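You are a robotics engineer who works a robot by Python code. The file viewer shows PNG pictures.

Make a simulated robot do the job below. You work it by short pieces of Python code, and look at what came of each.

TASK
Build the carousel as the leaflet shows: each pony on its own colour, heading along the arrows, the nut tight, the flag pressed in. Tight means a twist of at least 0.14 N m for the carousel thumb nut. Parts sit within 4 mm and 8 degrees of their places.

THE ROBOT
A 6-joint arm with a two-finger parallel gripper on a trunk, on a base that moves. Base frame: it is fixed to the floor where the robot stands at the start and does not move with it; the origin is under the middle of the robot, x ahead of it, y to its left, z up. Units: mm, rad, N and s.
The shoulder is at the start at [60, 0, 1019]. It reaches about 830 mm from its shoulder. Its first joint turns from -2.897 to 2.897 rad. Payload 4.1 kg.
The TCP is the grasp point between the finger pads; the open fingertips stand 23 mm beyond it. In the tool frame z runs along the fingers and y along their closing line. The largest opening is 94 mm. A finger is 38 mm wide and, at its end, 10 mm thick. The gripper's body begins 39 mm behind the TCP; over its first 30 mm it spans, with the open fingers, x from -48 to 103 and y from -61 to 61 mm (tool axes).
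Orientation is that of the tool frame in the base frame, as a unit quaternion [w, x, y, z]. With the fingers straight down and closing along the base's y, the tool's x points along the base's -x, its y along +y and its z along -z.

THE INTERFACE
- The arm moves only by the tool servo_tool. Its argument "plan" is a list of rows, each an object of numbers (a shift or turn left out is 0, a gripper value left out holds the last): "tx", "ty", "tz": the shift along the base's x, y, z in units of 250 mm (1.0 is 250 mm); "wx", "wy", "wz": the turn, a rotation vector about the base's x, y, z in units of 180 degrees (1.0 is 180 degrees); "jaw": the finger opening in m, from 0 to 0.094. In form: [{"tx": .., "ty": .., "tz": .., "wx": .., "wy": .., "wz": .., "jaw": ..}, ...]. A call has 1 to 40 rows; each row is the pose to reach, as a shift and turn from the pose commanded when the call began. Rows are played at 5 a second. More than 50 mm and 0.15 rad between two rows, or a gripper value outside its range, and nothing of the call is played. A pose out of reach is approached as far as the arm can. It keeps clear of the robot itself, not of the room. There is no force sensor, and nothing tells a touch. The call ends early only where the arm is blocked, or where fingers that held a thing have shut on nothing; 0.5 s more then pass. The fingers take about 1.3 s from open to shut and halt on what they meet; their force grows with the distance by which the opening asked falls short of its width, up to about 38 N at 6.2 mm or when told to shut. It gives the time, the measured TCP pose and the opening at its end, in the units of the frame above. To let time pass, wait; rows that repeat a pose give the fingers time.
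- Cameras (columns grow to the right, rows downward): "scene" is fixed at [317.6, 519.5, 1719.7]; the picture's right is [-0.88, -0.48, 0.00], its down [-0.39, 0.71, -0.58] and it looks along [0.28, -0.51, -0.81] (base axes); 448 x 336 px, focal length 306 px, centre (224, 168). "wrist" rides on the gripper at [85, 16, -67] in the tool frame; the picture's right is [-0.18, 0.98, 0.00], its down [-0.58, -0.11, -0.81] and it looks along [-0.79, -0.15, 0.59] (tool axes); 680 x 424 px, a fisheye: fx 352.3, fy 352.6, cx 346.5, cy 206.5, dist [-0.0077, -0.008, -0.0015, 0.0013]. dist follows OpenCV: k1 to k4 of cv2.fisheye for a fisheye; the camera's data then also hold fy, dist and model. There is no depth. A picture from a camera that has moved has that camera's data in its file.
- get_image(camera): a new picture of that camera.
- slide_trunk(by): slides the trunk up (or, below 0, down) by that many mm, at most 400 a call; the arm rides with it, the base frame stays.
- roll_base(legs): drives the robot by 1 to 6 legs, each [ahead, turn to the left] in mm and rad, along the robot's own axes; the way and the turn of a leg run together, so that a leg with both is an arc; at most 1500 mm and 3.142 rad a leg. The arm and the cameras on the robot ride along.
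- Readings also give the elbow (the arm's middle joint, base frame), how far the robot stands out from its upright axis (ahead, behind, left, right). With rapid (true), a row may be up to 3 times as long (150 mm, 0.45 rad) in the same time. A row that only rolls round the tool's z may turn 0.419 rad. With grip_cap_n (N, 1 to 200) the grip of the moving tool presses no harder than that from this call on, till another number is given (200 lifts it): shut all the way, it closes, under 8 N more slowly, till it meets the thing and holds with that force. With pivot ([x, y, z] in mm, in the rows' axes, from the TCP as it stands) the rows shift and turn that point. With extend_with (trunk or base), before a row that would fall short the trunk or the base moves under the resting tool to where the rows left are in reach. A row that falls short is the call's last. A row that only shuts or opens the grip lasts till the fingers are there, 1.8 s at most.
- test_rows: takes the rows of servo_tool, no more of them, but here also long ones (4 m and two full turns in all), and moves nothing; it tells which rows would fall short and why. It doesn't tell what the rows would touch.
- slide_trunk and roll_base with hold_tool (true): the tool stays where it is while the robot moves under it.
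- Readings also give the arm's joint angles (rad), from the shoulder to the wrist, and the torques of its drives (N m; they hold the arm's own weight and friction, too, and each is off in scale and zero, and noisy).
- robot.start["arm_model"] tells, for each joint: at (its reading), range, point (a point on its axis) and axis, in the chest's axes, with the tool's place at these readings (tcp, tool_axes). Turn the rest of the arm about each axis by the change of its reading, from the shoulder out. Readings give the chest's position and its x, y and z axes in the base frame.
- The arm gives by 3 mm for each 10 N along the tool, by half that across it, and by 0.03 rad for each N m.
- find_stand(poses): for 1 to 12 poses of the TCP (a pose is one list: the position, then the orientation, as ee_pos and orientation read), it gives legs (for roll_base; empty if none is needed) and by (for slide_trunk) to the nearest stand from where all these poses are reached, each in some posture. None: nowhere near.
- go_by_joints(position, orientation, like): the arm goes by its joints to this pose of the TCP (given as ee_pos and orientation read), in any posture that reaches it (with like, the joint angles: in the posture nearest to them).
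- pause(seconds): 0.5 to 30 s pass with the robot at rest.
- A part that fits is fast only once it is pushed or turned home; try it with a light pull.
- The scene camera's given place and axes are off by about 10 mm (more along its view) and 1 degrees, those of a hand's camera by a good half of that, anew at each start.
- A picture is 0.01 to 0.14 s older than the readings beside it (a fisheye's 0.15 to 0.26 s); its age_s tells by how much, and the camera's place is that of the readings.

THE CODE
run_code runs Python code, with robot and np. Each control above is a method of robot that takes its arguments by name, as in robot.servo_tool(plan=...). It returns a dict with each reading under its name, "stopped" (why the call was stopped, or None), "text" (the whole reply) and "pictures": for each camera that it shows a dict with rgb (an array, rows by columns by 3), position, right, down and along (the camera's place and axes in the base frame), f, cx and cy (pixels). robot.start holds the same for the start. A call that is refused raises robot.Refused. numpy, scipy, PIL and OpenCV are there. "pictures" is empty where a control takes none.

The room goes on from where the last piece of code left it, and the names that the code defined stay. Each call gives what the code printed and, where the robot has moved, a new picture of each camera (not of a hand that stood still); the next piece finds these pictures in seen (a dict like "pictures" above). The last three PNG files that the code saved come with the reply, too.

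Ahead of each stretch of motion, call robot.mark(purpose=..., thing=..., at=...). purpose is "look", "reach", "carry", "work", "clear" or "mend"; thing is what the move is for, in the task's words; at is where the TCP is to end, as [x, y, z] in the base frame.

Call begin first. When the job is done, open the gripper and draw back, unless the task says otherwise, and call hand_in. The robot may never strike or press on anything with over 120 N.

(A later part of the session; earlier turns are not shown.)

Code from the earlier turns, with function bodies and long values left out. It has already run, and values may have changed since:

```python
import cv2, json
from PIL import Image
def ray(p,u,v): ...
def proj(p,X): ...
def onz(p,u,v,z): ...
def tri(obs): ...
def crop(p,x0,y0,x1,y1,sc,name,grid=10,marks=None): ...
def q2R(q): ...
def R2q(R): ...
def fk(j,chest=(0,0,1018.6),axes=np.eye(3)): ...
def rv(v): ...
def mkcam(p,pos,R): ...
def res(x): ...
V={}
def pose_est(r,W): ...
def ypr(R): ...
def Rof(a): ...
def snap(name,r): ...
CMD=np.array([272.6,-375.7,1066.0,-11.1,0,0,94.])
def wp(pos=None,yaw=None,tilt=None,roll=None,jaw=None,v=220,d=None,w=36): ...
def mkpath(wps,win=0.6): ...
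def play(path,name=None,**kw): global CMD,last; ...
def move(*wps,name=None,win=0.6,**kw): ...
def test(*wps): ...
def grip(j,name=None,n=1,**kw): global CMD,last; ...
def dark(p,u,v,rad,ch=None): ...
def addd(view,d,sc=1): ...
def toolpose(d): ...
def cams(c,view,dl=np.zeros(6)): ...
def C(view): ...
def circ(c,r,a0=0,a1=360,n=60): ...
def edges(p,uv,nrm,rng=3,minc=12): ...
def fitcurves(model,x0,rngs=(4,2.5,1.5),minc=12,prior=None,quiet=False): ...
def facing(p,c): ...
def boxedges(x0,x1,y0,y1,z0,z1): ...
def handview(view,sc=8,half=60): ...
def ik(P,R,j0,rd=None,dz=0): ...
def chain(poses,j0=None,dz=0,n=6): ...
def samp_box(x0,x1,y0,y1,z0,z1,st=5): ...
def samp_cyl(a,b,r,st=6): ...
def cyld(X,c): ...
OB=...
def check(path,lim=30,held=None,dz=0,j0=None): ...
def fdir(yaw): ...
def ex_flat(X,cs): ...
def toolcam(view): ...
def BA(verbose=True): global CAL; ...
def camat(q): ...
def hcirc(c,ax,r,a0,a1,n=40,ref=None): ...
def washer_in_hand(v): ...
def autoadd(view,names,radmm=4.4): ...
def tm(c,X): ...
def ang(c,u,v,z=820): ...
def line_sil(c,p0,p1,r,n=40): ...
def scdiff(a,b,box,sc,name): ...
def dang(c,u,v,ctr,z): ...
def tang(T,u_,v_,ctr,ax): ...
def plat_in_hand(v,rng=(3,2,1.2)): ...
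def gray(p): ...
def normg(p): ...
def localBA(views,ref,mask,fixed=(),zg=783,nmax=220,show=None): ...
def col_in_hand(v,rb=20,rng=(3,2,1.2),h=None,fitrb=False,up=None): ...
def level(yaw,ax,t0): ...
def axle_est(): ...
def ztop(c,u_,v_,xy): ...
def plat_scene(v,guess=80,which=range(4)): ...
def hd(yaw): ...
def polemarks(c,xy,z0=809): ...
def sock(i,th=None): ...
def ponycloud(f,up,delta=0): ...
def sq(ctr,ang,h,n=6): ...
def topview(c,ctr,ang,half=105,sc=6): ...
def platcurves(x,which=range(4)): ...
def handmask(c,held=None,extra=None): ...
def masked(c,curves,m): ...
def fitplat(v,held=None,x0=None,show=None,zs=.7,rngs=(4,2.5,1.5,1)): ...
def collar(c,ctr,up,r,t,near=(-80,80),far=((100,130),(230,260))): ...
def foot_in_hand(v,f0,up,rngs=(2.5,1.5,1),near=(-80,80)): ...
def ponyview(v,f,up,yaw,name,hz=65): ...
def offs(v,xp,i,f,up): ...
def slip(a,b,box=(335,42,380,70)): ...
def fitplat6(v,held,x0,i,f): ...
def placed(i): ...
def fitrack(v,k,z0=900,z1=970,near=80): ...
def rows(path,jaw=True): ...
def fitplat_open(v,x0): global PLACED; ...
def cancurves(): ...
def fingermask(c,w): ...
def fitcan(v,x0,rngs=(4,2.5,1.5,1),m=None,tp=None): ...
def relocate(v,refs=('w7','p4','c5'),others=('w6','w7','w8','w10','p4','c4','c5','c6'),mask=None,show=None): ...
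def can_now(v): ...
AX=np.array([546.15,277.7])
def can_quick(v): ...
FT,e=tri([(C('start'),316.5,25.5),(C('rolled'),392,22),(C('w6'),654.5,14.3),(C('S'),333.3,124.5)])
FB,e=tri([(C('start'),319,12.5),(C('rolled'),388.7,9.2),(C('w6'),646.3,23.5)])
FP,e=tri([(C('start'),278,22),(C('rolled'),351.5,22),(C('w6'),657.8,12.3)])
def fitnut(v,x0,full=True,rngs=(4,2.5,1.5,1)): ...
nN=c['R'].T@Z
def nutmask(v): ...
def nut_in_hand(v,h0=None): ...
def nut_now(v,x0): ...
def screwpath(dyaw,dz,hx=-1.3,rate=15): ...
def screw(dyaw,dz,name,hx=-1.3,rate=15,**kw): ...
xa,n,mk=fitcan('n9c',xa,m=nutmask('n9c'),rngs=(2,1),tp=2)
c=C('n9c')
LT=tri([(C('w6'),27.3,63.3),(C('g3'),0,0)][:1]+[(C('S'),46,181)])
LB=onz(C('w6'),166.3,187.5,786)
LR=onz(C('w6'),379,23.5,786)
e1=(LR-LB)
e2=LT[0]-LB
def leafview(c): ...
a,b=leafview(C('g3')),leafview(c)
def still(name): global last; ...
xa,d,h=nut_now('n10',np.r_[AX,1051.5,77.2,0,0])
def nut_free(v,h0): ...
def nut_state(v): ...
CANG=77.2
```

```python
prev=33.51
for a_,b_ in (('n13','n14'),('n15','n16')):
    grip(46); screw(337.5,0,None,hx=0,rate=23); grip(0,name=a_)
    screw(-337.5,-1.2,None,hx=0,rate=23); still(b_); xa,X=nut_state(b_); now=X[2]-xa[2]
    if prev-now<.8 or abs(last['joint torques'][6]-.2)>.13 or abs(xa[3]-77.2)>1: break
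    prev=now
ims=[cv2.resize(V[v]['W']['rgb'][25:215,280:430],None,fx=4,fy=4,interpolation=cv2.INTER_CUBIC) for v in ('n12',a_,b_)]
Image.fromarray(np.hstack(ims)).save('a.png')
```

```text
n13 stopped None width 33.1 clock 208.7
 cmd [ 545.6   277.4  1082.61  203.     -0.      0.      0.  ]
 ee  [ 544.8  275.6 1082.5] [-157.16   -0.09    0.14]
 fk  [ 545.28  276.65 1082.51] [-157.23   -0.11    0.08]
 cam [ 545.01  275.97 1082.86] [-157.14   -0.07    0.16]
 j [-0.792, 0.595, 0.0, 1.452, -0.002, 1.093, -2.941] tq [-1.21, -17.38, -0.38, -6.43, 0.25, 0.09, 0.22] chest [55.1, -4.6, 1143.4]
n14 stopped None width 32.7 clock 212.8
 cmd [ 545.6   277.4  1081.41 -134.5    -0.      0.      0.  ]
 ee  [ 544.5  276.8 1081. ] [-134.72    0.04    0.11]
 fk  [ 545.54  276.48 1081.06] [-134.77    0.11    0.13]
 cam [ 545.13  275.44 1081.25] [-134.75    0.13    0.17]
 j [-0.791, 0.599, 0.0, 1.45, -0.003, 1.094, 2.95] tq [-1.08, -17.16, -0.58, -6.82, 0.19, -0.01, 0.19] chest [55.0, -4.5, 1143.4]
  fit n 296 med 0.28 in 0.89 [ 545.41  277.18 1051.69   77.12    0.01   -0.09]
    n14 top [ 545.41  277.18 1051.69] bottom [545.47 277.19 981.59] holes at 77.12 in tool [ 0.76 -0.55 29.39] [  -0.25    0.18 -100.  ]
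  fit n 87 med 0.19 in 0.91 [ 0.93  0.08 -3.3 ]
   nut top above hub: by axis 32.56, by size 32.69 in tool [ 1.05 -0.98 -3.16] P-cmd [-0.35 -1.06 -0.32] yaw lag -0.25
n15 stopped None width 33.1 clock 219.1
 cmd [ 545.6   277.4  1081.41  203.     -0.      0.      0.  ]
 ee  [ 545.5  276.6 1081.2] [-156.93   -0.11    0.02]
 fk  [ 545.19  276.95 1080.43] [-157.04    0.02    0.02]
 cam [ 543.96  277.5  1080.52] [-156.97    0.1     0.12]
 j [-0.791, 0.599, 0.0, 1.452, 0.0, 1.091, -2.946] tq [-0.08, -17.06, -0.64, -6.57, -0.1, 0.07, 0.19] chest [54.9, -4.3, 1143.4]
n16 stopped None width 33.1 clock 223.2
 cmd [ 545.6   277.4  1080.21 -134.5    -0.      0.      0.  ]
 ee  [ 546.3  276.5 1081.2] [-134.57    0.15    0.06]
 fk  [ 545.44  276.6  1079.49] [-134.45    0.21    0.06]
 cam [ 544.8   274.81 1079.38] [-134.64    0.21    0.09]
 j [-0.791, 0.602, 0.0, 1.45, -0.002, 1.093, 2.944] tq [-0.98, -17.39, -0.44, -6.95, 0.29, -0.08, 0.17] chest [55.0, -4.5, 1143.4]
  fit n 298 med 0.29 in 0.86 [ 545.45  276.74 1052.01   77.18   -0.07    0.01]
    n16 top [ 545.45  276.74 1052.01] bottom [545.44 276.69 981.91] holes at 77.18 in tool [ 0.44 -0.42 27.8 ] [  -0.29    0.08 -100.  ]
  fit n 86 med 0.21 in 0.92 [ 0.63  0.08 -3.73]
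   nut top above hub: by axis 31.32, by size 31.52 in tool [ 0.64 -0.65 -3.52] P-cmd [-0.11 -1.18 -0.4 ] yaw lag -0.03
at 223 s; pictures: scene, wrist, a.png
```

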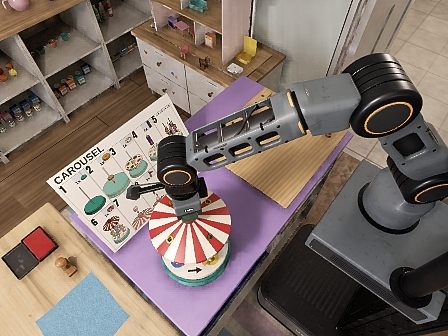

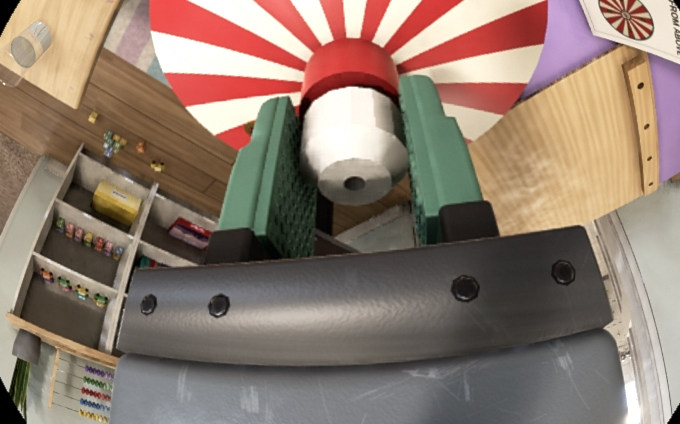

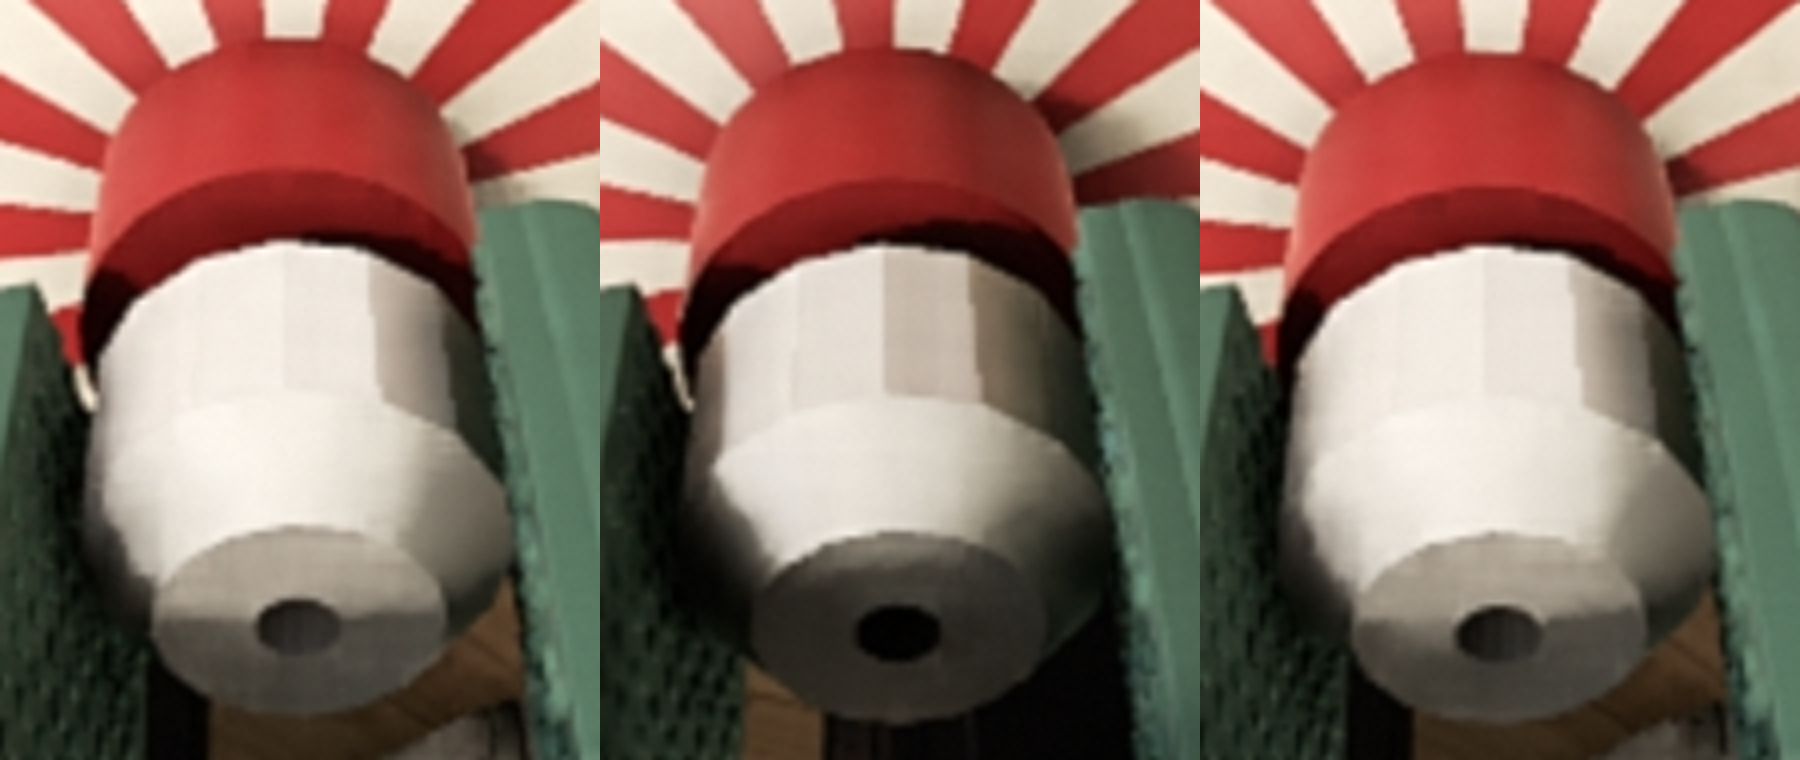

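```python
grip(46); screw(337.5,1.0,None,hx=0,rate=23); grip(0,name='n17')
for i,ang_ in enumerate((157.5,90,90)):
    screw(-ang_,-1.25*ang_/360,None,hx=0,rate=20); nm='n18_%d'%i; still(nm); xa,X=nut_state(nm)
    if abs(last['joint torques'][6]-.19)>.11 or abs(xa[3]-77.2)>1: break
```

```text
n17 stopped None width 33.2 clock 228.9
 cmd [ 545.6   277.4  1081.21  203.     -0.      0.      0.  ]
 ee  [ 545.8  276.5 1082. ] [-156.93    0.18    0.31]
 fk  [ 546.12  277.24 1080.78] [-156.87    0.16    0.15]
 cam [ 544.97  276.64 1081.58] [-156.89    0.17    0.23]
 j [-0.791, 0.604, 0.0, 1.443, -0.002, 1.098, -2.948] tq [-0.27, -16.76, -0.28, -6.27, -0.09, -0.1, 0.18] chest [54.7, -4.4, 1143.4]
n18_0 stopped None width 33.0 clock 231.6
 cmd [ 545.6   277.4  1080.66   45.5    -0.      0.      0.  ]
 ee  [ 544.8  276.4 1080. ] [45.54 -0.    0.  ]
 fk  [ 545.79  276.62 1080.36] [45.66  0.11  0.12]
 cam [ 545.67  276.85 1079.37] [45.72  0.15  0.17]
 j [-0.789, 0.599, 0.0, 1.452, 0.003, 1.089, -0.204] tq [0.16, -16.66, -0.19, -5.91, -0.08, 0.29, 0.24] chest [55.0, -4.2, 1143.4]
  fit n 295 med 0.22 in 0.85 [ 545.92  277.57 1051.37   77.06   -0.07    0.11]
    n18_0 top [ 545.92  277.57 1051.37] bottom [545.84 277.52 981.27] holes at 77.06 in tool [-0.87  0.36 28.72] [  -0.28    0.15 -100.  ]
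  fit n 86 med 0.19 in 0.93 [-1.68  0.01 -2.29]
   nut top above hub: by axis 30.95, by size 31.01 in tool [-1.08 -0.27 -2.23] P-cmd [-0.03 -0.78 -0.57] yaw lag 0.14
n18_1 stopped None width 33.2 clock 233.6
 cmd [ 545.6   277.4  1080.35  -44.5    -0.      0.      0.  ]
 ee  [ 544.3  277.9 1079.6] [-44.56  -0.09   0.21]
 fk  [ 545.56  278.16 1080.43] [-44.6   -0.05   0.15]
 cam [ 544.99  276.77 1080.92] [-44.54  -0.1    0.13]
 j [-0.791, 0.6, 0.0, 1.45, 0.002, 1.089, 1.374] tq [1.26, -16.36, -0.45, -6.22, -0.41, 0.44, 0.27] chest [54.9, -3.9, 1143.4]
  fit n 294 med 0.3 in 0.85 [ 546.07  276.28 1051.55   76.95    0.12   -0.22]
    n18_1 top [ 546.07  276.28 1051.55] bottom [546.23 276.36 981.45] holes at 76.95 in tool [-1.75 -0.57 28.81] [   0.2     0.04 -100.  ]
  fit n 86 med 0.28 in 0.9 [-2.91 -0.04 -1.94]
   nut top above hub: by axis 31.47, by size 30.75 in tool [-1.87  0.09 -2.66] P-cmd [-0.41  0.43  0.02] yaw lag -0.08
n18_2 stopped None width 32.9 clock 235.6
 cmd [ 545.6   277.4  1080.03 -134.5    -0.      0.      0.  ]
 ee  [ 545.9  275.6 1081.1] [-134.46    0.04    0.11]
 fk  [ 546.48  277.04 1079.76] [-134.47   -0.06    0.11]
 cam [ 545.34  276.75 1080.87] [-134.41   -0.01    0.05]
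 j [-0.791, 0.602, 0.0, 1.449, -0.002, 1.089, 2.944] tq [-1.01, -15.7, -0.09, -5.22, 0.39, 0.37, 0.25] chest [55.1, -4.5, 1143.4]
  fit n 299 med 0.29 in 0.89 [ 545.21  276.44 1051.87   76.8    -0.1     0.11]
    n18_2 top [ 545.21  276.44 1051.87] bottom [545.13 276.37 981.77] holes at 76.80 in tool [-0.84 -0.53 28.38] [   0.19    0.17 -100.  ]
  fit n 85 med 0.21 in 0.93 [-0.63  0.03 -2.68]
   nut top above hub: by axis 30.97, by size 31.06 in tool [-0.54 -0.67 -2.59] P-cmd [ 0.54 -0.71  0.22] yaw lag 0.05
at 236 s; pictures: scene, wrist
```

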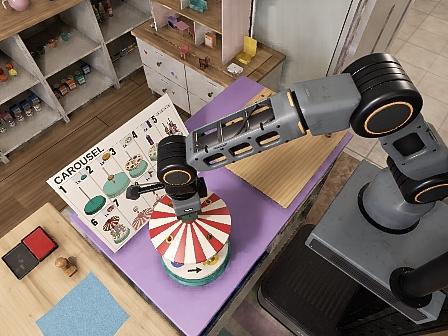

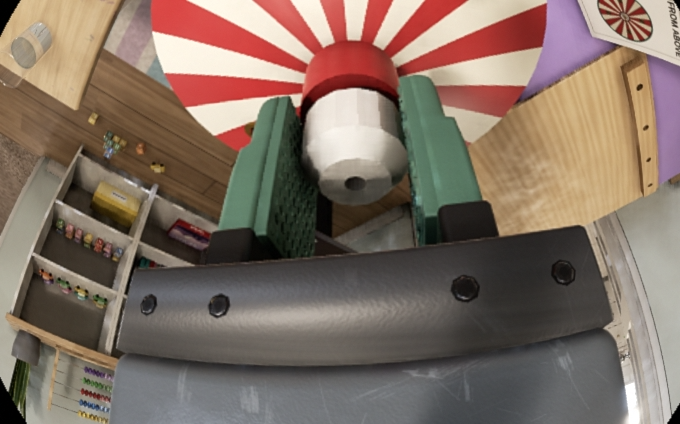

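```python
grip(46); screw(135,0,None,hx=0,rate=23); grip(0,name='n19',grip_cap_n=18); nut_state('n19')
screw(-10,0,'n20',hx=0,rate=4); still('n21'); nut_state('n21')
ims=[cv2.resize(V[v]['W']['rgb'][25:215,290:420],None,fx=4,fy=4,interpolation=cv2.INTER_CUBIC) for v in ('n17','n18_0','n18_1','n18_2','n19','n21')]
Image.fromarray(np.vstack([np.hstack(ims[:3]),np.hstack(ims[3:])])).save('a.png')
scdiff('n19','n21',(140,180,245,295),7,'b.png')
print('baseline',np.mean([V[k]['r']['joint torques'][6] for k in V if k[0] in 'ybkg']),np.std([V[k]['r']['joint torques'][6] for k in V if k[0] in 'ybkg']))
```

```text
n19 stopped None width 32.9 clock 240.3
 cmd [ 545.6   277.4  1080.03    0.5    -0.      0.      0.  ]
 ee  [ 545.   275.9 1077.8] [0.69 0.   0.11]
 fk  [ 545.    276.72 1079.06] [ 0.7  -0.06  0.12]
 cam [ 545.17  276.48 1079.43] [0.81 0.05 0.14]
 j [-0.789, 0.599, 0.0, 1.456, 0.003, 1.086, 0.581] tq [1.23, -18.98, -0.19, -7.1, -0.4, 0.09, 0.19] chest [54.9, -3.9, 1143.4]
  fit n 266 med 0.27 in 0.83 [ 546.31  276.43 1051.4    76.81    0.17    0.01]
    n19 top [ 546.31  276.43 1051.4 ] bottom [546.3  276.55 981.3 ] holes at 76.81 in tool [-1.28 -0.15 27.48] [   0.02    0.05 -100.  ]
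  fit n 84 med 0.2 in 0.86 [-2.5  -0.05 -3.3 ]
   nut top above hub: by axis 31.53, by size 30.77 in tool [-1.55  0.16 -4.05] P-cmd [-0.57 -0.89 -1.15] yaw lag 0.22
n20 stopped None width 33.2 clock 241.7
 cmd [ 545.6   277.4  1080.03   -9.5    -0.      0.      0.  ]
 ee  [ 547.   276.6 1078.9] [-9.06  0.12 -0.11]
 fk  [ 545.96  276.95 1078.82] [-9.08  0.16 -0.05]
 cam [ 546.34  276.89 1079.92] [-8.86  0.36  0.06]
 j [-0.792, 0.602, 0.0, 1.452, -0.003, 1.086, 0.757] tq [-0.96, -17.31, -0.29, -6.41, 0.56, 0.13, 0.62] chest [55.2, -4.6, 1143.4]
n21 stopped None width 33.2 clock 242.2
 cmd [ 545.6   277.4  1080.03   -9.5    -0.      0.      0.  ]
 ee  [ 547.   276.6 1078.9] [-9.06  0.12 -0.11]
 fk  [ 545.78  277.04 1078.85] [-9.07  0.16 -0.04]
 cam [ 546.34  276.88 1079.92] [-8.89  0.37  0.07]
 j [-0.792, 0.602, 0.0, 1.452, -0.003, 1.086, 0.757] tq [-1.28, -17.33, -0.2, -6.62, 0.65, 0.1, 0.54] chest [55.1, -4.6, 1143.4]
  fit n 269 med 0.29 in 0.85 [ 546.53  276.64 1051.57   76.78    0.17   -0.02]
    n21 top [ 546.53  276.64 1051.57] bottom [546.55 276.76 981.47] holes at 76.78 in tool [-0.33 -0.19 27.51] [  -0.36   -0.22 -100.  ]
  fit n 83 med 0.3 in 0.84 [-1.72 -0.1  -3.2 ]
   nut top above hub: by axis 31.50, by size 30.71 in tool [-0.7   0.07 -3.99] P-cmd [ 0.54 -0.48 -0.96] yaw lag 0.48
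baseline 0.1861764705882353 0.04022105871323927
at 242 s; pictures: scene, wrist, a.png, b.png
```

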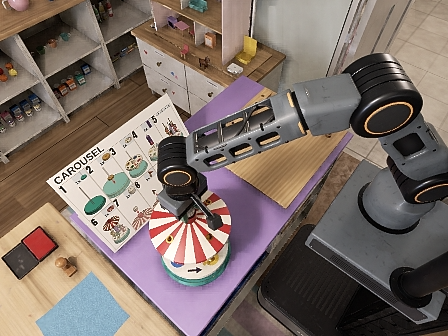

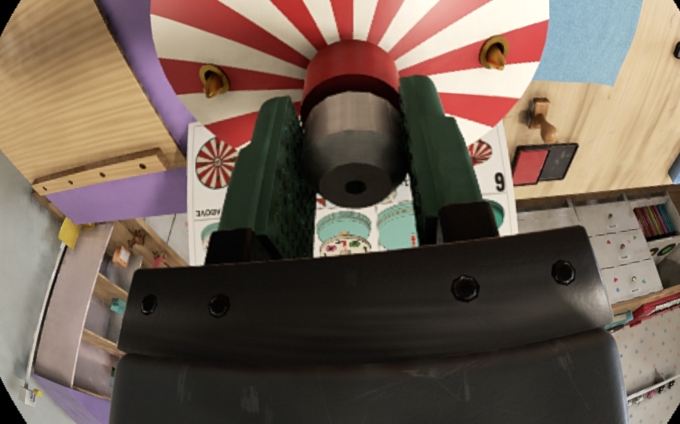

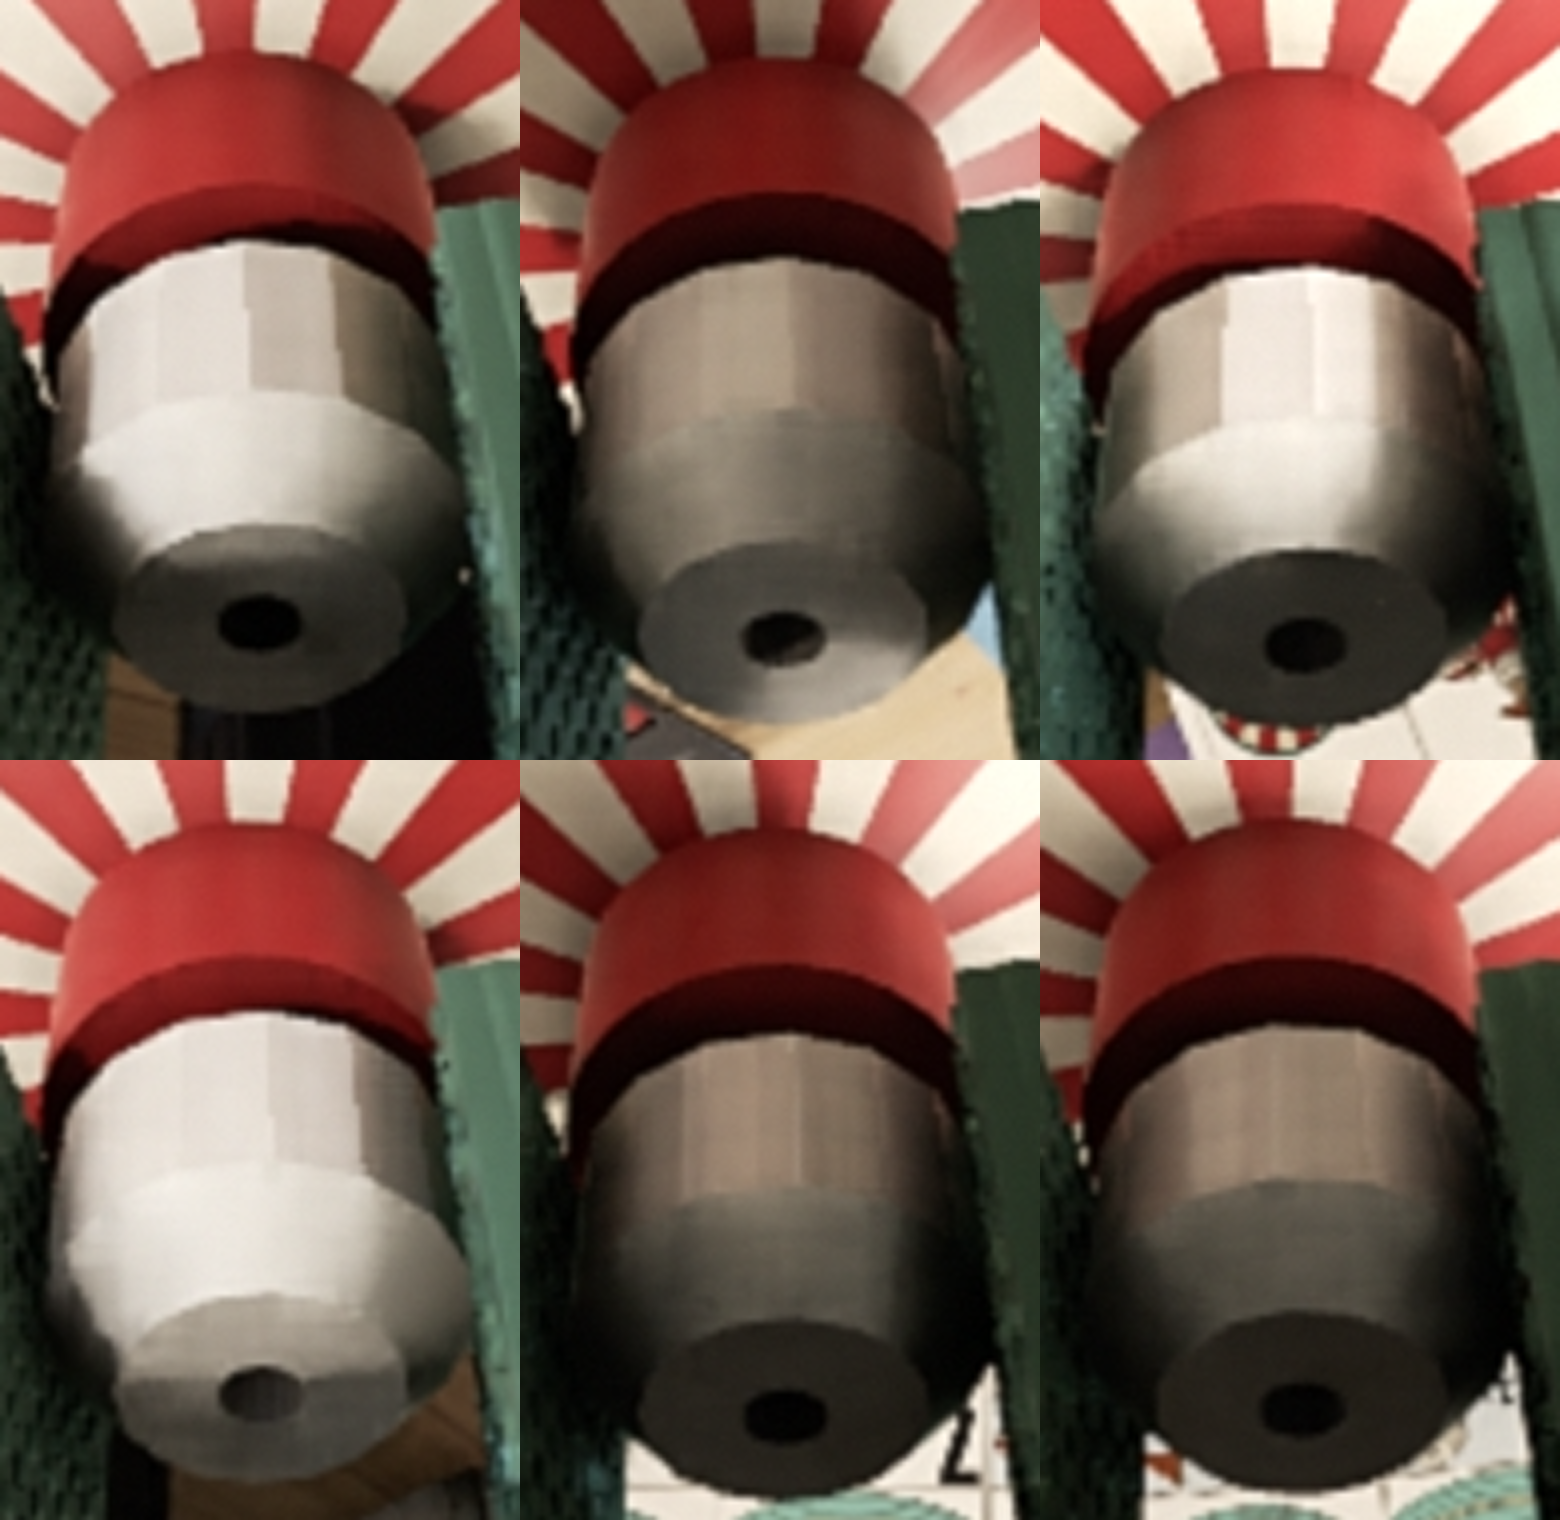

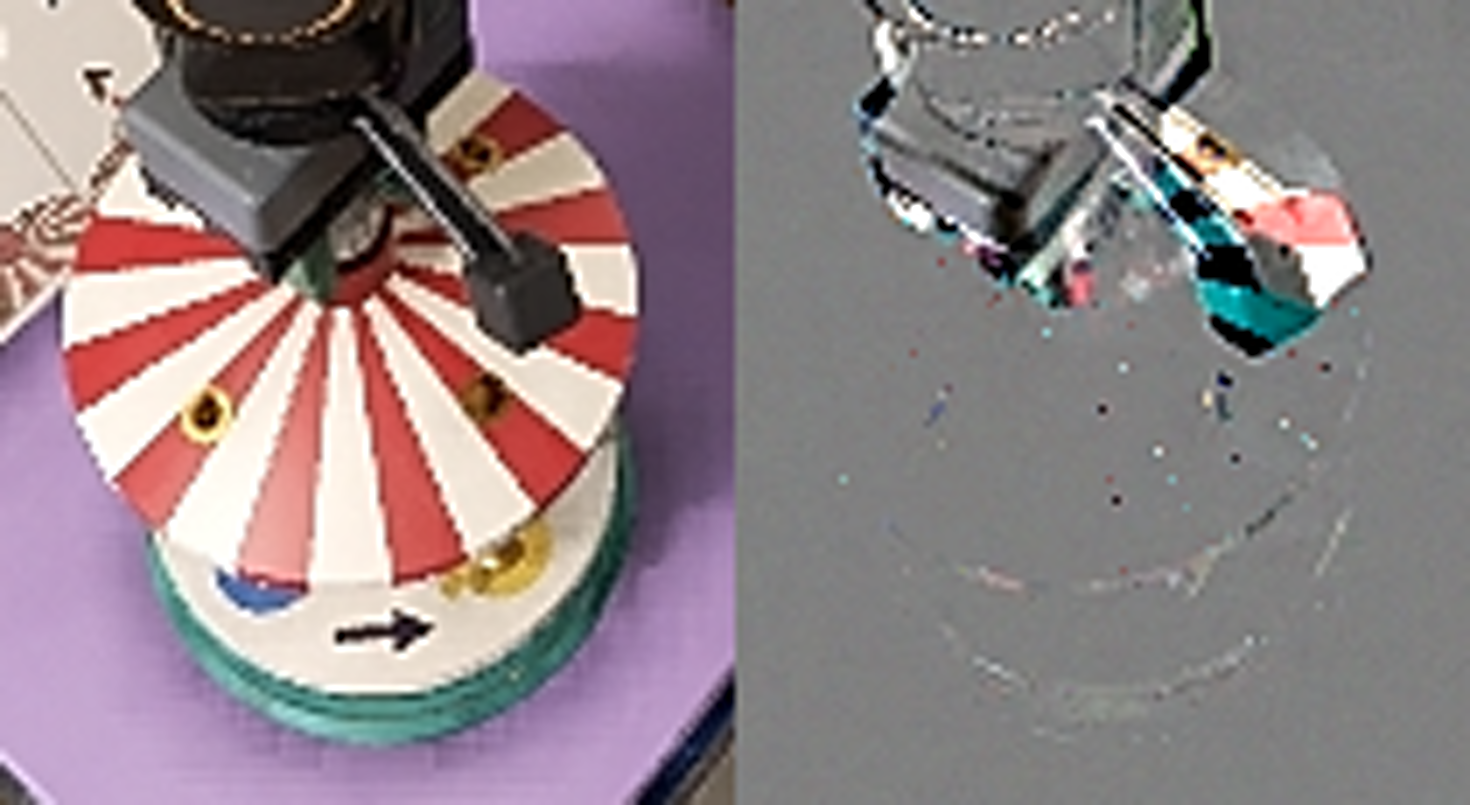

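```python
robot.mark(purpose='clear',thing='carousel thumb nut',at=[546,277,1130])
grip(48); still('n22'); xa22,X22=nut_state('n22'); h22=nut_free('n22',C('n22')['R'].T@(X22-C('n22')['P'])); print('nut top - canopy top',tm(C('n22'),h22)[0]-xa22[:3])
for v in ('n16','n18_0','n18_1','n18_2','n19'):
    import io,contextlib
    with contextlib.redirect_stdout(io.StringIO()):
        xa,X=nut_state(v); h=nut_free(v,C(v)['R'].T@(X-C(v)['P']))
    print(v,tm(C(v),h)[0]-xa[:3])
def leafpart(c,a0,a1,b0,b1,sc=4):
    A,B=np.meshgrid(np.linspace(a0,a1,int((a1-a0)*430*sc)),np.linspace(b1,b0,int((b1-b0)*300*sc))); uv=proj(c,LB+A.reshape(-1,1)*e1+B.reshape(-1,1)*e2).astype(np.float32).reshape(*A.shape,2); return cv2.remap(c['rgb'],uv[...,0],uv[...,1],cv2.INTER_CUBIC)
Image.fromarray(np.hstack([leafpart(C('g3'),.58,.82,0,.48,6),leafpart(C('y1'),.62,1.0,0,.48,6)])).save('a.png')
c=C('w3'); FL=np.r_[329.8,-357.6]
for nm,u_,v_,r_ in (('barrel bottom',196,16,7),('holder top',197,22.3,11.5),('holder foot',207,31,11.5)):
    o,dd=ray(c,u_,v_); t=((FL-o[:2])@dd[:2])/(dd[:2]@dd[:2])-r_/np.linalg.norm(dd[:2]); print(nm,o+t*dd)
```

```text
n22 stopped None width 48.1 clock 243.5
 cmd [ 545.6   277.4  1080.03   -9.5    -0.      0.     48.  ]
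 ee  [ 544.9  277.  1079.2] [-9.52  0.24 -0.1 ]
 fk  [ 545.54  278.78 1079.42] [-9.57  0.26  0.02]
 cam [ 545.34  278.16 1077.55] [-9.48  0.22 -0.1 ]
 j [-0.794, 0.602, 0.0, 1.45, -0.003, 1.086, 0.768] tq [-0.04, -17.58, -0.73, -6.49, -0.1, 0.21, 0.22] chest [55.0, -4.2, 1143.4]
  fit n 256 med 0.27 in 0.89 [ 546.39  276.71 1051.64   76.73    0.19    0.03]
    n22 top [ 546.39  276.71 1051.64] bottom [546.37 276.84 981.54] holes at 76.73 in tool [-1.15 -1.38 27.37] [  -0.48   -0.26 -100.  ]
  fit n 83 med 0.2 in 0.93 [-2.42 -1.2  -3.45]
   nut top above hub: by axis 31.44, by size 30.82 in tool [-1.55 -1.09 -4.07] P-cmd [-0.23  0.9  -1.03] yaw lag -0.03
  fit n 83 med 0.2 in 0.93 [-2.42 -1.2  -3.45]
nut top - canopy top [ 1.15  0.02 30.82]
n16 [ 0.54 -0.11 31.52]
n18_0 [ 0.82  0.26 31.01]
n18_1 [ 1.16 -0.53 30.75]
n18_2 [ 0.51 -0.21 31.06]
n19 [ 1.22  0.06 30.77]
barrel bottom [ 335.81 -351.61  801.65]
holder top [ 338.79 -347.52  800.42]
holder foot [ 337.73 -347.36  788.46]
at 244 s; pictures: scene, wrist, a.png
```

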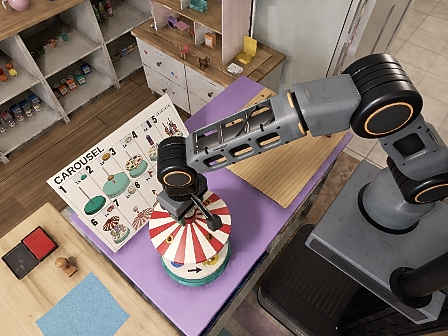

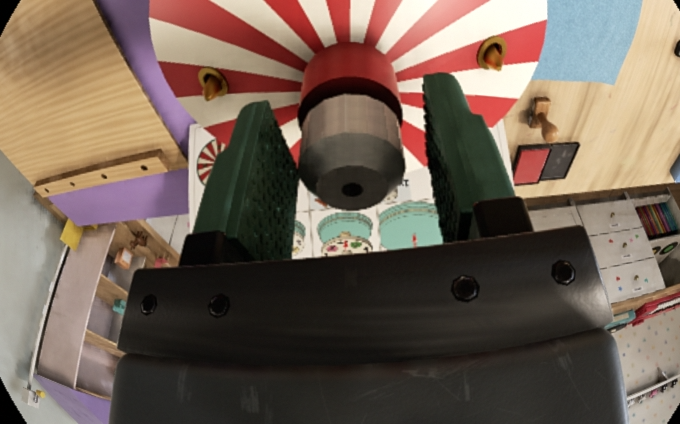

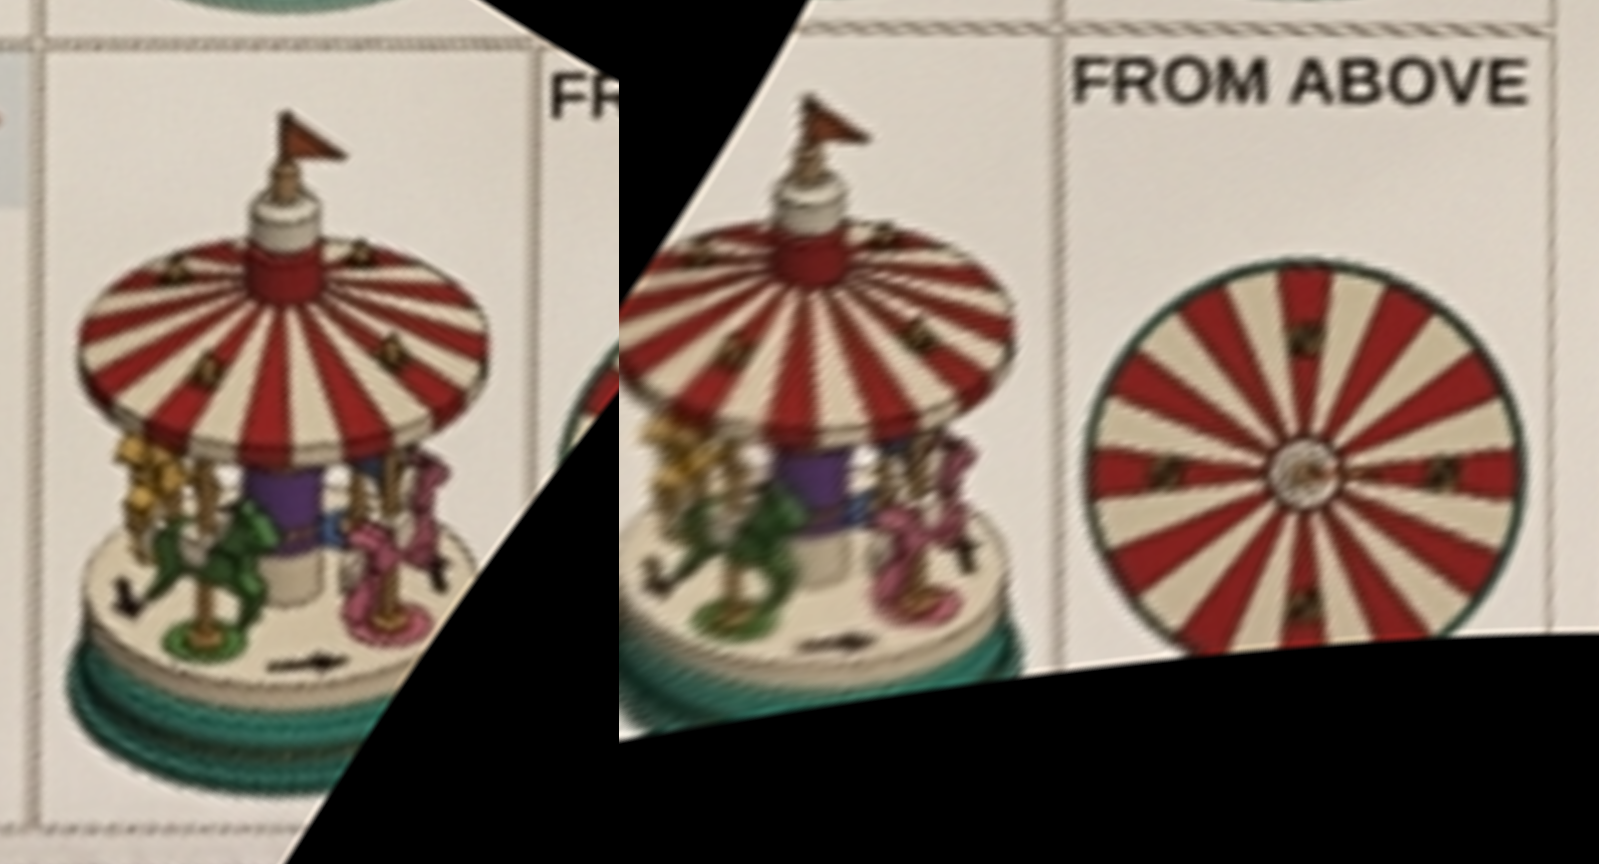

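```python
import inspect
print(CMD); print(OB); print(FT,FB,FP,FL,AX)
print({k:v for k,v in last.items() if k not in('pictures','text')})
print(list(V.keys()))
r=robot.get_image(camera='scene'); r2=robot.get_image(camera='wrist')
from PIL import Image
Image.fromarray(r['pictures']['scene']['rgb']).resize((1344,1008),Image.LANCZOS).save('a.png')
Image.fromarray(r2['pictures']['wrist']['rgb']).save('b.png')
```

```text
[ 545.6   277.4  1080.03   -9.5    -0.      0.     48.  ]
{'tray': (480, -230, 700, 788, 330), 'flag': (np.float64(328.7597047181217), np.float64(-357.73419984583103), 788, np.float64(848.4263123267084), 12), 'base': (545.7, 277.6, 783, 821, 102), 'axle': (np.float64(546.0), np.float64(277.65), 821, 1064, 4), 'leaf1': (740, 0, 783, 850, 55), 'leaf2': (780, 200, 783, 850, 55), 'leaf3': (820, 400, 783, 850, 55), 'disc': (np.float64(546.0), np.float64(277.65), 829, 845.2, 98.5), 'hub': (np.float64(546.0), np.float64(277.65), 829, 875.3, 20), 'column': (np.float64(546.0857439149181), np.float64(277.73165203452663), 875, 981, 20.5), 'pole1': (np.float64(480.93774940931985), np.float64(290.303895744324), 845, 1020, 4), 'pony1_0': (np.float64(486.62226050644), np.float64(319.7604117227407), 845, 912, 14), 'pony1_1': (np.float64(480.93774940931985), np.float64(290.303895744324), 845, 912, 14), 'pony1_2': (np.float64(475.2532383121997), np.float64(260.8473797659073), 845, 940, 14), 'pole0': (np.float64(558.754311587451), np.float64(342.8609840833543), 845, 1020, 4), 'pony0_0': (np.float64(588.2023893789329), np.float64(337.13292032787604), 845, 912, 14), 'pony0_1': (np.float64(558.754311587451), np.float64(342.8609840833543), 845, 912, 14), 'pony0_2': (np.float64(529.306233795969), np.float64(348.5890478388326), 845, 940, 14), 'pole3': (np.float64(610.8584438752023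), np.float64(263.3504198253241), 845, 1020, 4), 'pony3_0': (np.float64(604.3560027858869), np.float64(234.06359241298762), 845, 912, 14), 'pony3_1': (np.float64(610.8584438752023), np.float64(263.3504198253241), 845, 912, 14), 'pony3_2': (np.float64(617.3608849645177), np.float64(292.6372472376605), 845, 940, 14), 'pole2': (np.float64(531.6119398482575), np.float64(212.97957487989078), 845, 1020, 4), 'pony2_0': (np.float64(502.3344369900951), np.float64(219.52387212178706), 845, 912, 14), 'pony2_1': (np.float64(531.6119398482575), np.float64(212.97957487989078), 845, 912, 14), 'pony2_2': (np.float64(560.8894427064199), np.float64(206.4352776379945), 845, 940, 14), 'rack0': (633.316, -450, 788, 806, 25), 'rack1': (641.156, -410, 788, 806, 25), 'rack2': (648.996, -370, 788, 806, 25), 'rack3': (656.836, -330, 788, 806, 25), 'rack4': (664.676, -290, 788, 806, 25), 'rack5': (672.516, -250, 788, 806, 25), 'rack6': (680.356, -210, 788, 806, 25), 'rack7': (688.196, -170, 788, 806, 25), 'rack8': (696.0360000000001, -130, 788, 806, 25), 'pennant': (np.float64(325.67413723134234), np.float64(-375.09578885082465), 820, np.float64(848.4263123267084), 22), 'canopy': (np.float64(546.15), np.float64(277.7), 981, 993, 102), 'canopy2': (np.float64(546.15), np.float64(277.7), 981, 1009, 64), 'canopy3': (np.float64(546.15), np.float64(277.7), 981, 1019, 38), 'canhub': (np.float64(546.15), np.float64(277.7), 981, 1051, 19)}
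[ 328.76 -357.73  848.43] [ 330.33 -357.55  815.25] [ 322.59 -392.46  834.96] [ 329.8 -357.6] [546.15 277.7 ]
{'stopped': None, 'clock': 243.5, 'ee_pos': [544.9, 277.0, 1079.2], 'orientation': [0.002, 0.083, 0.997, -0.001], 'width': 48.1, 'joint angles': [-0.794, 0.602, 0.0, 1.45, -0.003, 1.086, 0.768], 'joint torques': [-0.04, -17.58, -0.73, -6.49, -0.1, 0.21, 0.22], 'elbow': [284.1, 98.5, 1379.4], 'trunk travel left (down, up)': [-574.0, 16.0], 'robot x, y, heading': [57.0, -8.2, -0.192], 'stands out': [480.0, 262.0, 426.0, 268.0], 'chest position': [55.0, -4.2, 1143.4], 'chest axes': [[0.9812, -0.1932, 0.0], [0.1932, 0.9812, -0.0002], [0.0, 0.0002, 1.0]]}
['start', 'rolled', 'w1', 'w2', 'w3', 'w4', 'w5', 'w6', 'w7', 'w8', 'w9', 'w10', 'w11', 'w12', 'w13', 'p1', 'p2', 'p3', 'p4', 'p5', 'p6', 'p7', 'p8', 'c1', 'c2', 'c3', 'c4', 'c5', 'c6', 'c7', 'c8', 'c9', 'y1', 'y2', 'y3', 'y4', 'y5', 'y6', 'y7', 'y8', 'y9', 'y10', 'y11', 'y12', 'b1', 'b2', 'b3', 'b4', 'b5', 'b6', 'b7', 'b8', 'k1', 'k2', 'k3', 'k4', 'k5', 'k6', 'k7', 'g1', 'g2', 'g3', 'g4', 'g5', 'g6', 'g7', 'a1', 'a2', 'a3', 'a4', 'a5', 'a6', 'a7', 'a8', 'a9', 'n1', 'n2', 'n3', 'n4', 'n5', 'n6', 'n7', 'n8', 'n9', 'n9b', 'n9c', 'n10', 'n11', 'n12', 'n13', 'n14', 'n15', 'n16', 'n17', 'n18_0', 'n18_1', 'n18_2', 'n19', 'n20', 'n21', 'n22']
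at 244 s; pictures: a.png, b.png
```

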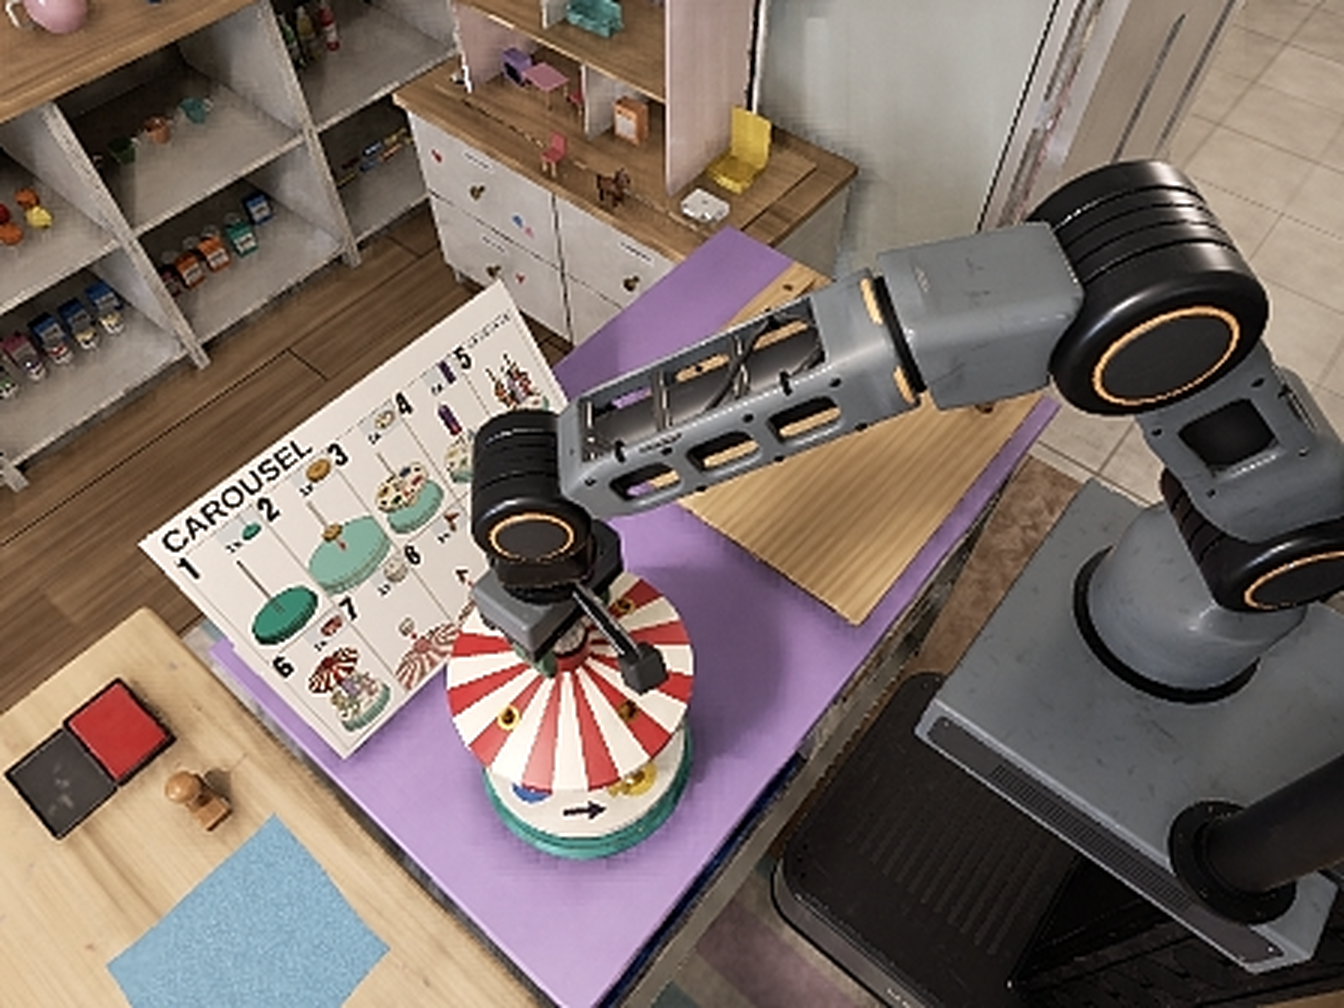

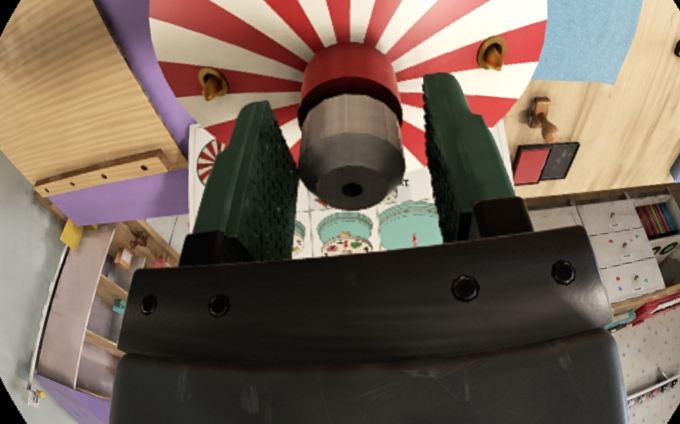

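```python
OB['nut']=(546.5,277.6,1051,1083,17)
p=mkpath([wp([545.6,277.4,1140],v=130),wp([480,100,1130],yaw=-35,jaw=34,v=230),wp([FL[0],FL[1],915],yaw=-102,v=230),wp([FL[0],FL[1],880],v=110)])
print(len(p)); print(robot.test_rows(plan=rows(p))['text']); check(p)
print(np.round(p,1))
```

```text
23
every row is in reach
rows 23 joint margin 0.21 max step 0.15 end j [0.81 0.73 1.99 0.   0.41 0.77]
  {('fing', 'axle'): (19.8, 0), ('fing', 'canhub'): (11.5, 0), ('fing', 'nut'): (6.7, 1), ('fing', 'flag'): (9.5, 22), ('fing', 'pennant'): (8.6, 22)}
[[ 545.6  277.4 1084.5   -9.5   -0.     0.    48. ]
 [ 545.6  277.4 1096.9   -9.5   -0.     0.    48. ]
 [ 544.4  274.2 1115.2  -10.    -0.     0.    47.7]
 [ 538.6  258.4 1130.2  -12.2   -0.     0.    46.5]
 [ 527.8  229.3 1136.4  -16.4   -0.     0.    44.2]
 [ 512.8  188.7 1135.   -22.2   -0.     0.    41. ]
 [ 497.3  146.7 1132.1  -28.3   -0.     0.    37.8]
 [ 482.6  105.6 1124.8  -34.2   -0.     0.    35.5]
 [ 468.8   65.4 1112.4  -40.1   -0.     0.    34.3]
 [ 455.8   26.2 1095.3  -45.8   -0.     0.    34. ]
 [ 443.   -12.9 1077.   -51.5   -0.     0.    34. ]
 [ 430.2  -51.9 1058.6  -57.2   -0.     0.    34. ]
 [ 417.3  -90.9 1040.3  -62.9   -0.     0.    34. ]
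 [ 404.5 -129.9 1022.   -68.7   -0.     0.    34. ]
 [ 391.7 -168.9 1003.7  -74.4   -0.     0.    34. ]
 [ 378.9 -207.9  985.3  -80.1   -0.     0.    34. ]
 [ 366.1 -246.9  967.   -85.8   -0.     0.    34. ]
 [ 353.3 -285.9  948.7  -91.5   -0.     0.    34. ]
 [ 341.7 -321.5  930.1  -96.7   -0.     0.    34. ]
 [ 333.9 -345.1  910.5 -100.2   -0.     0.    34. ]
 [ 330.2 -356.5  894.2 -101.8   -0.     0.    34. ]
 [ 329.8 -357.6  883.7 -102.    -0.     0.    34. ]
 [ 329.8 -357.6  880.  -102.    -0.     0.    34. ]]
at 244 s; pictures: scene, wrist
```

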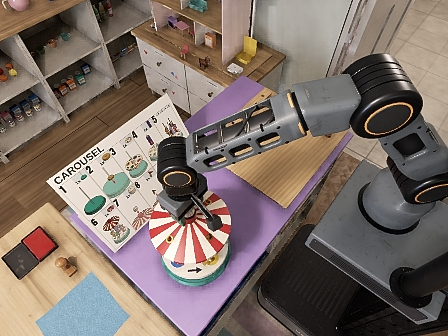

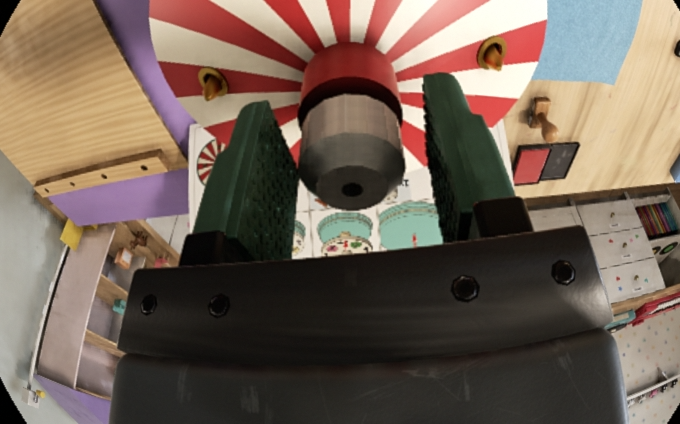

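```python
p=mkpath([wp([545.6,277.4,1148],v=130),wp([480,100,1130],yaw=-35,jaw=34,v=230),wp([FL[0],FL[1],920],yaw=-102,v=230),wp([FL[0],FL[1],880],v=110)])
robot.mark(purpose='reach',thing='flag',at=[330,-358,827])
play(p,'f0')
still('f1')
print({k:v for k,v in last.items() if k not in('pictures','text')})
c=C('f1')
print(proj(c,FT),proj(c,FB),proj(c,FP))
```

```text
f0 stopped None width 34.2 clock 248.5
 cmd [ 329.8 -357.6  880.  -102.    -0.     0.    34. ]
 ee  [ 329.2 -358.7  880. ] [-102.02    0.09   -0.07]
 fk  [ 329.02 -357.41  879.83] [-101.94    0.14   -0.1 ]
 cam [ 328.36 -357.94  880.62] [-102.03    0.21   -0.02]
 j [0.813, 0.733, 0.0, 1.998, -0.007, 0.41, 0.778] tq [0.09, -15.78, -0.4, -3.06, -0.18, 0.18, 0.23] chest [55.1, -4.4, 1143.4]
f1 stopped None width 34.2 clock 249.0
 cmd [ 329.8 -357.6  880.  -102.    -0.     0.    34. ]
 ee  [ 329.1 -358.7  880.2] [-102.02    0.16    0.02]
 fk  [ 328.84 -357.41  879.87] [-101.88    0.14   -0.1 ]
 cam [ 328.3  -357.87  880.84] [-102.01    0.23    0.  ]
 j [0.813, 0.733, 0.0, 1.998, -0.007, 0.41, 0.777] tq [0.26, -15.79, -0.29, -3.28, -0.13, 0.26, 0.22] chest [54.9, -4.4, 1143.4]
{'stopped': None, 'clock': 249.0, 'ee_pos': [329.1, -358.7, 880.2], 'orientation': [0.001, 0.777, 0.629, -0.001], 'width': 34.2, 'joint angles': [0.813, 0.733, 0.0, 1.998, -0.007, 0.41, 0.777], 'joint torques': [0.26, -15.79, -0.29, -3.28, -0.13, 0.26, 0.22], 'elbow': [239.3, -215.8, 1353.8], 'trunk travel left (down, up)': [-574.0, 16.0], 'robot x, y, heading': [57.1, -8.2, -0.193], 'stands out': [393.0, 262.0, 275.0, 350.0], 'chest position': [54.9, -4.4, 1143.4], 'chest axes': [[0.9811, -0.1934, 0.0], [0.1934, 0.9811, 0.0], [0.0, 0.0, 1.0]]}
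[352.38 109.89] [354.24  62.23] [367.98 150.33]
at 249 s; pictures: scene, wrist
```

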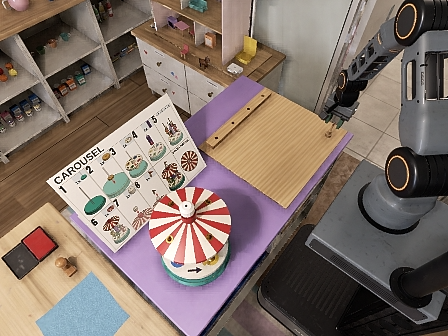

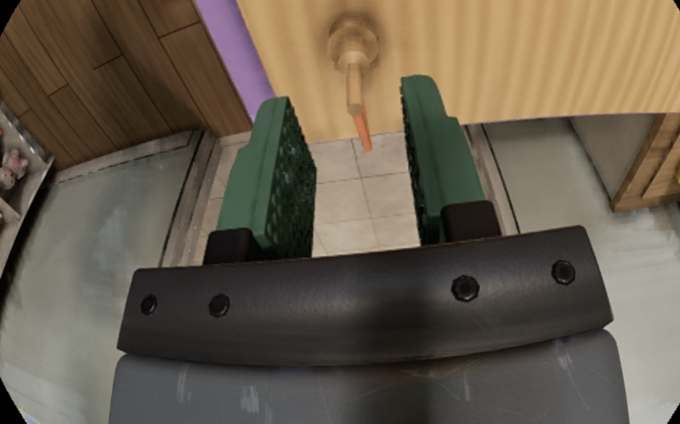

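```python
c=C('f1')
crop(c,300,0,410,165,7,'a.png',grid=10)
mk=[]
for z,r in[(788,12),(800.5,12),(801,7),(815.3,7),(848.4,3.2)]:
    for a in np.arange(0,360,15):
        mk.append(proj(c,np.array([FL[0]+r*np.cos(np.radians(a)),FL[1]+r*np.sin(np.radians(a)),z])))
crop(c,300,0,410,165,7,'b.png',grid=0,marks=mk)
```

```text
at 249 s; pictures: a.png, b.png
```

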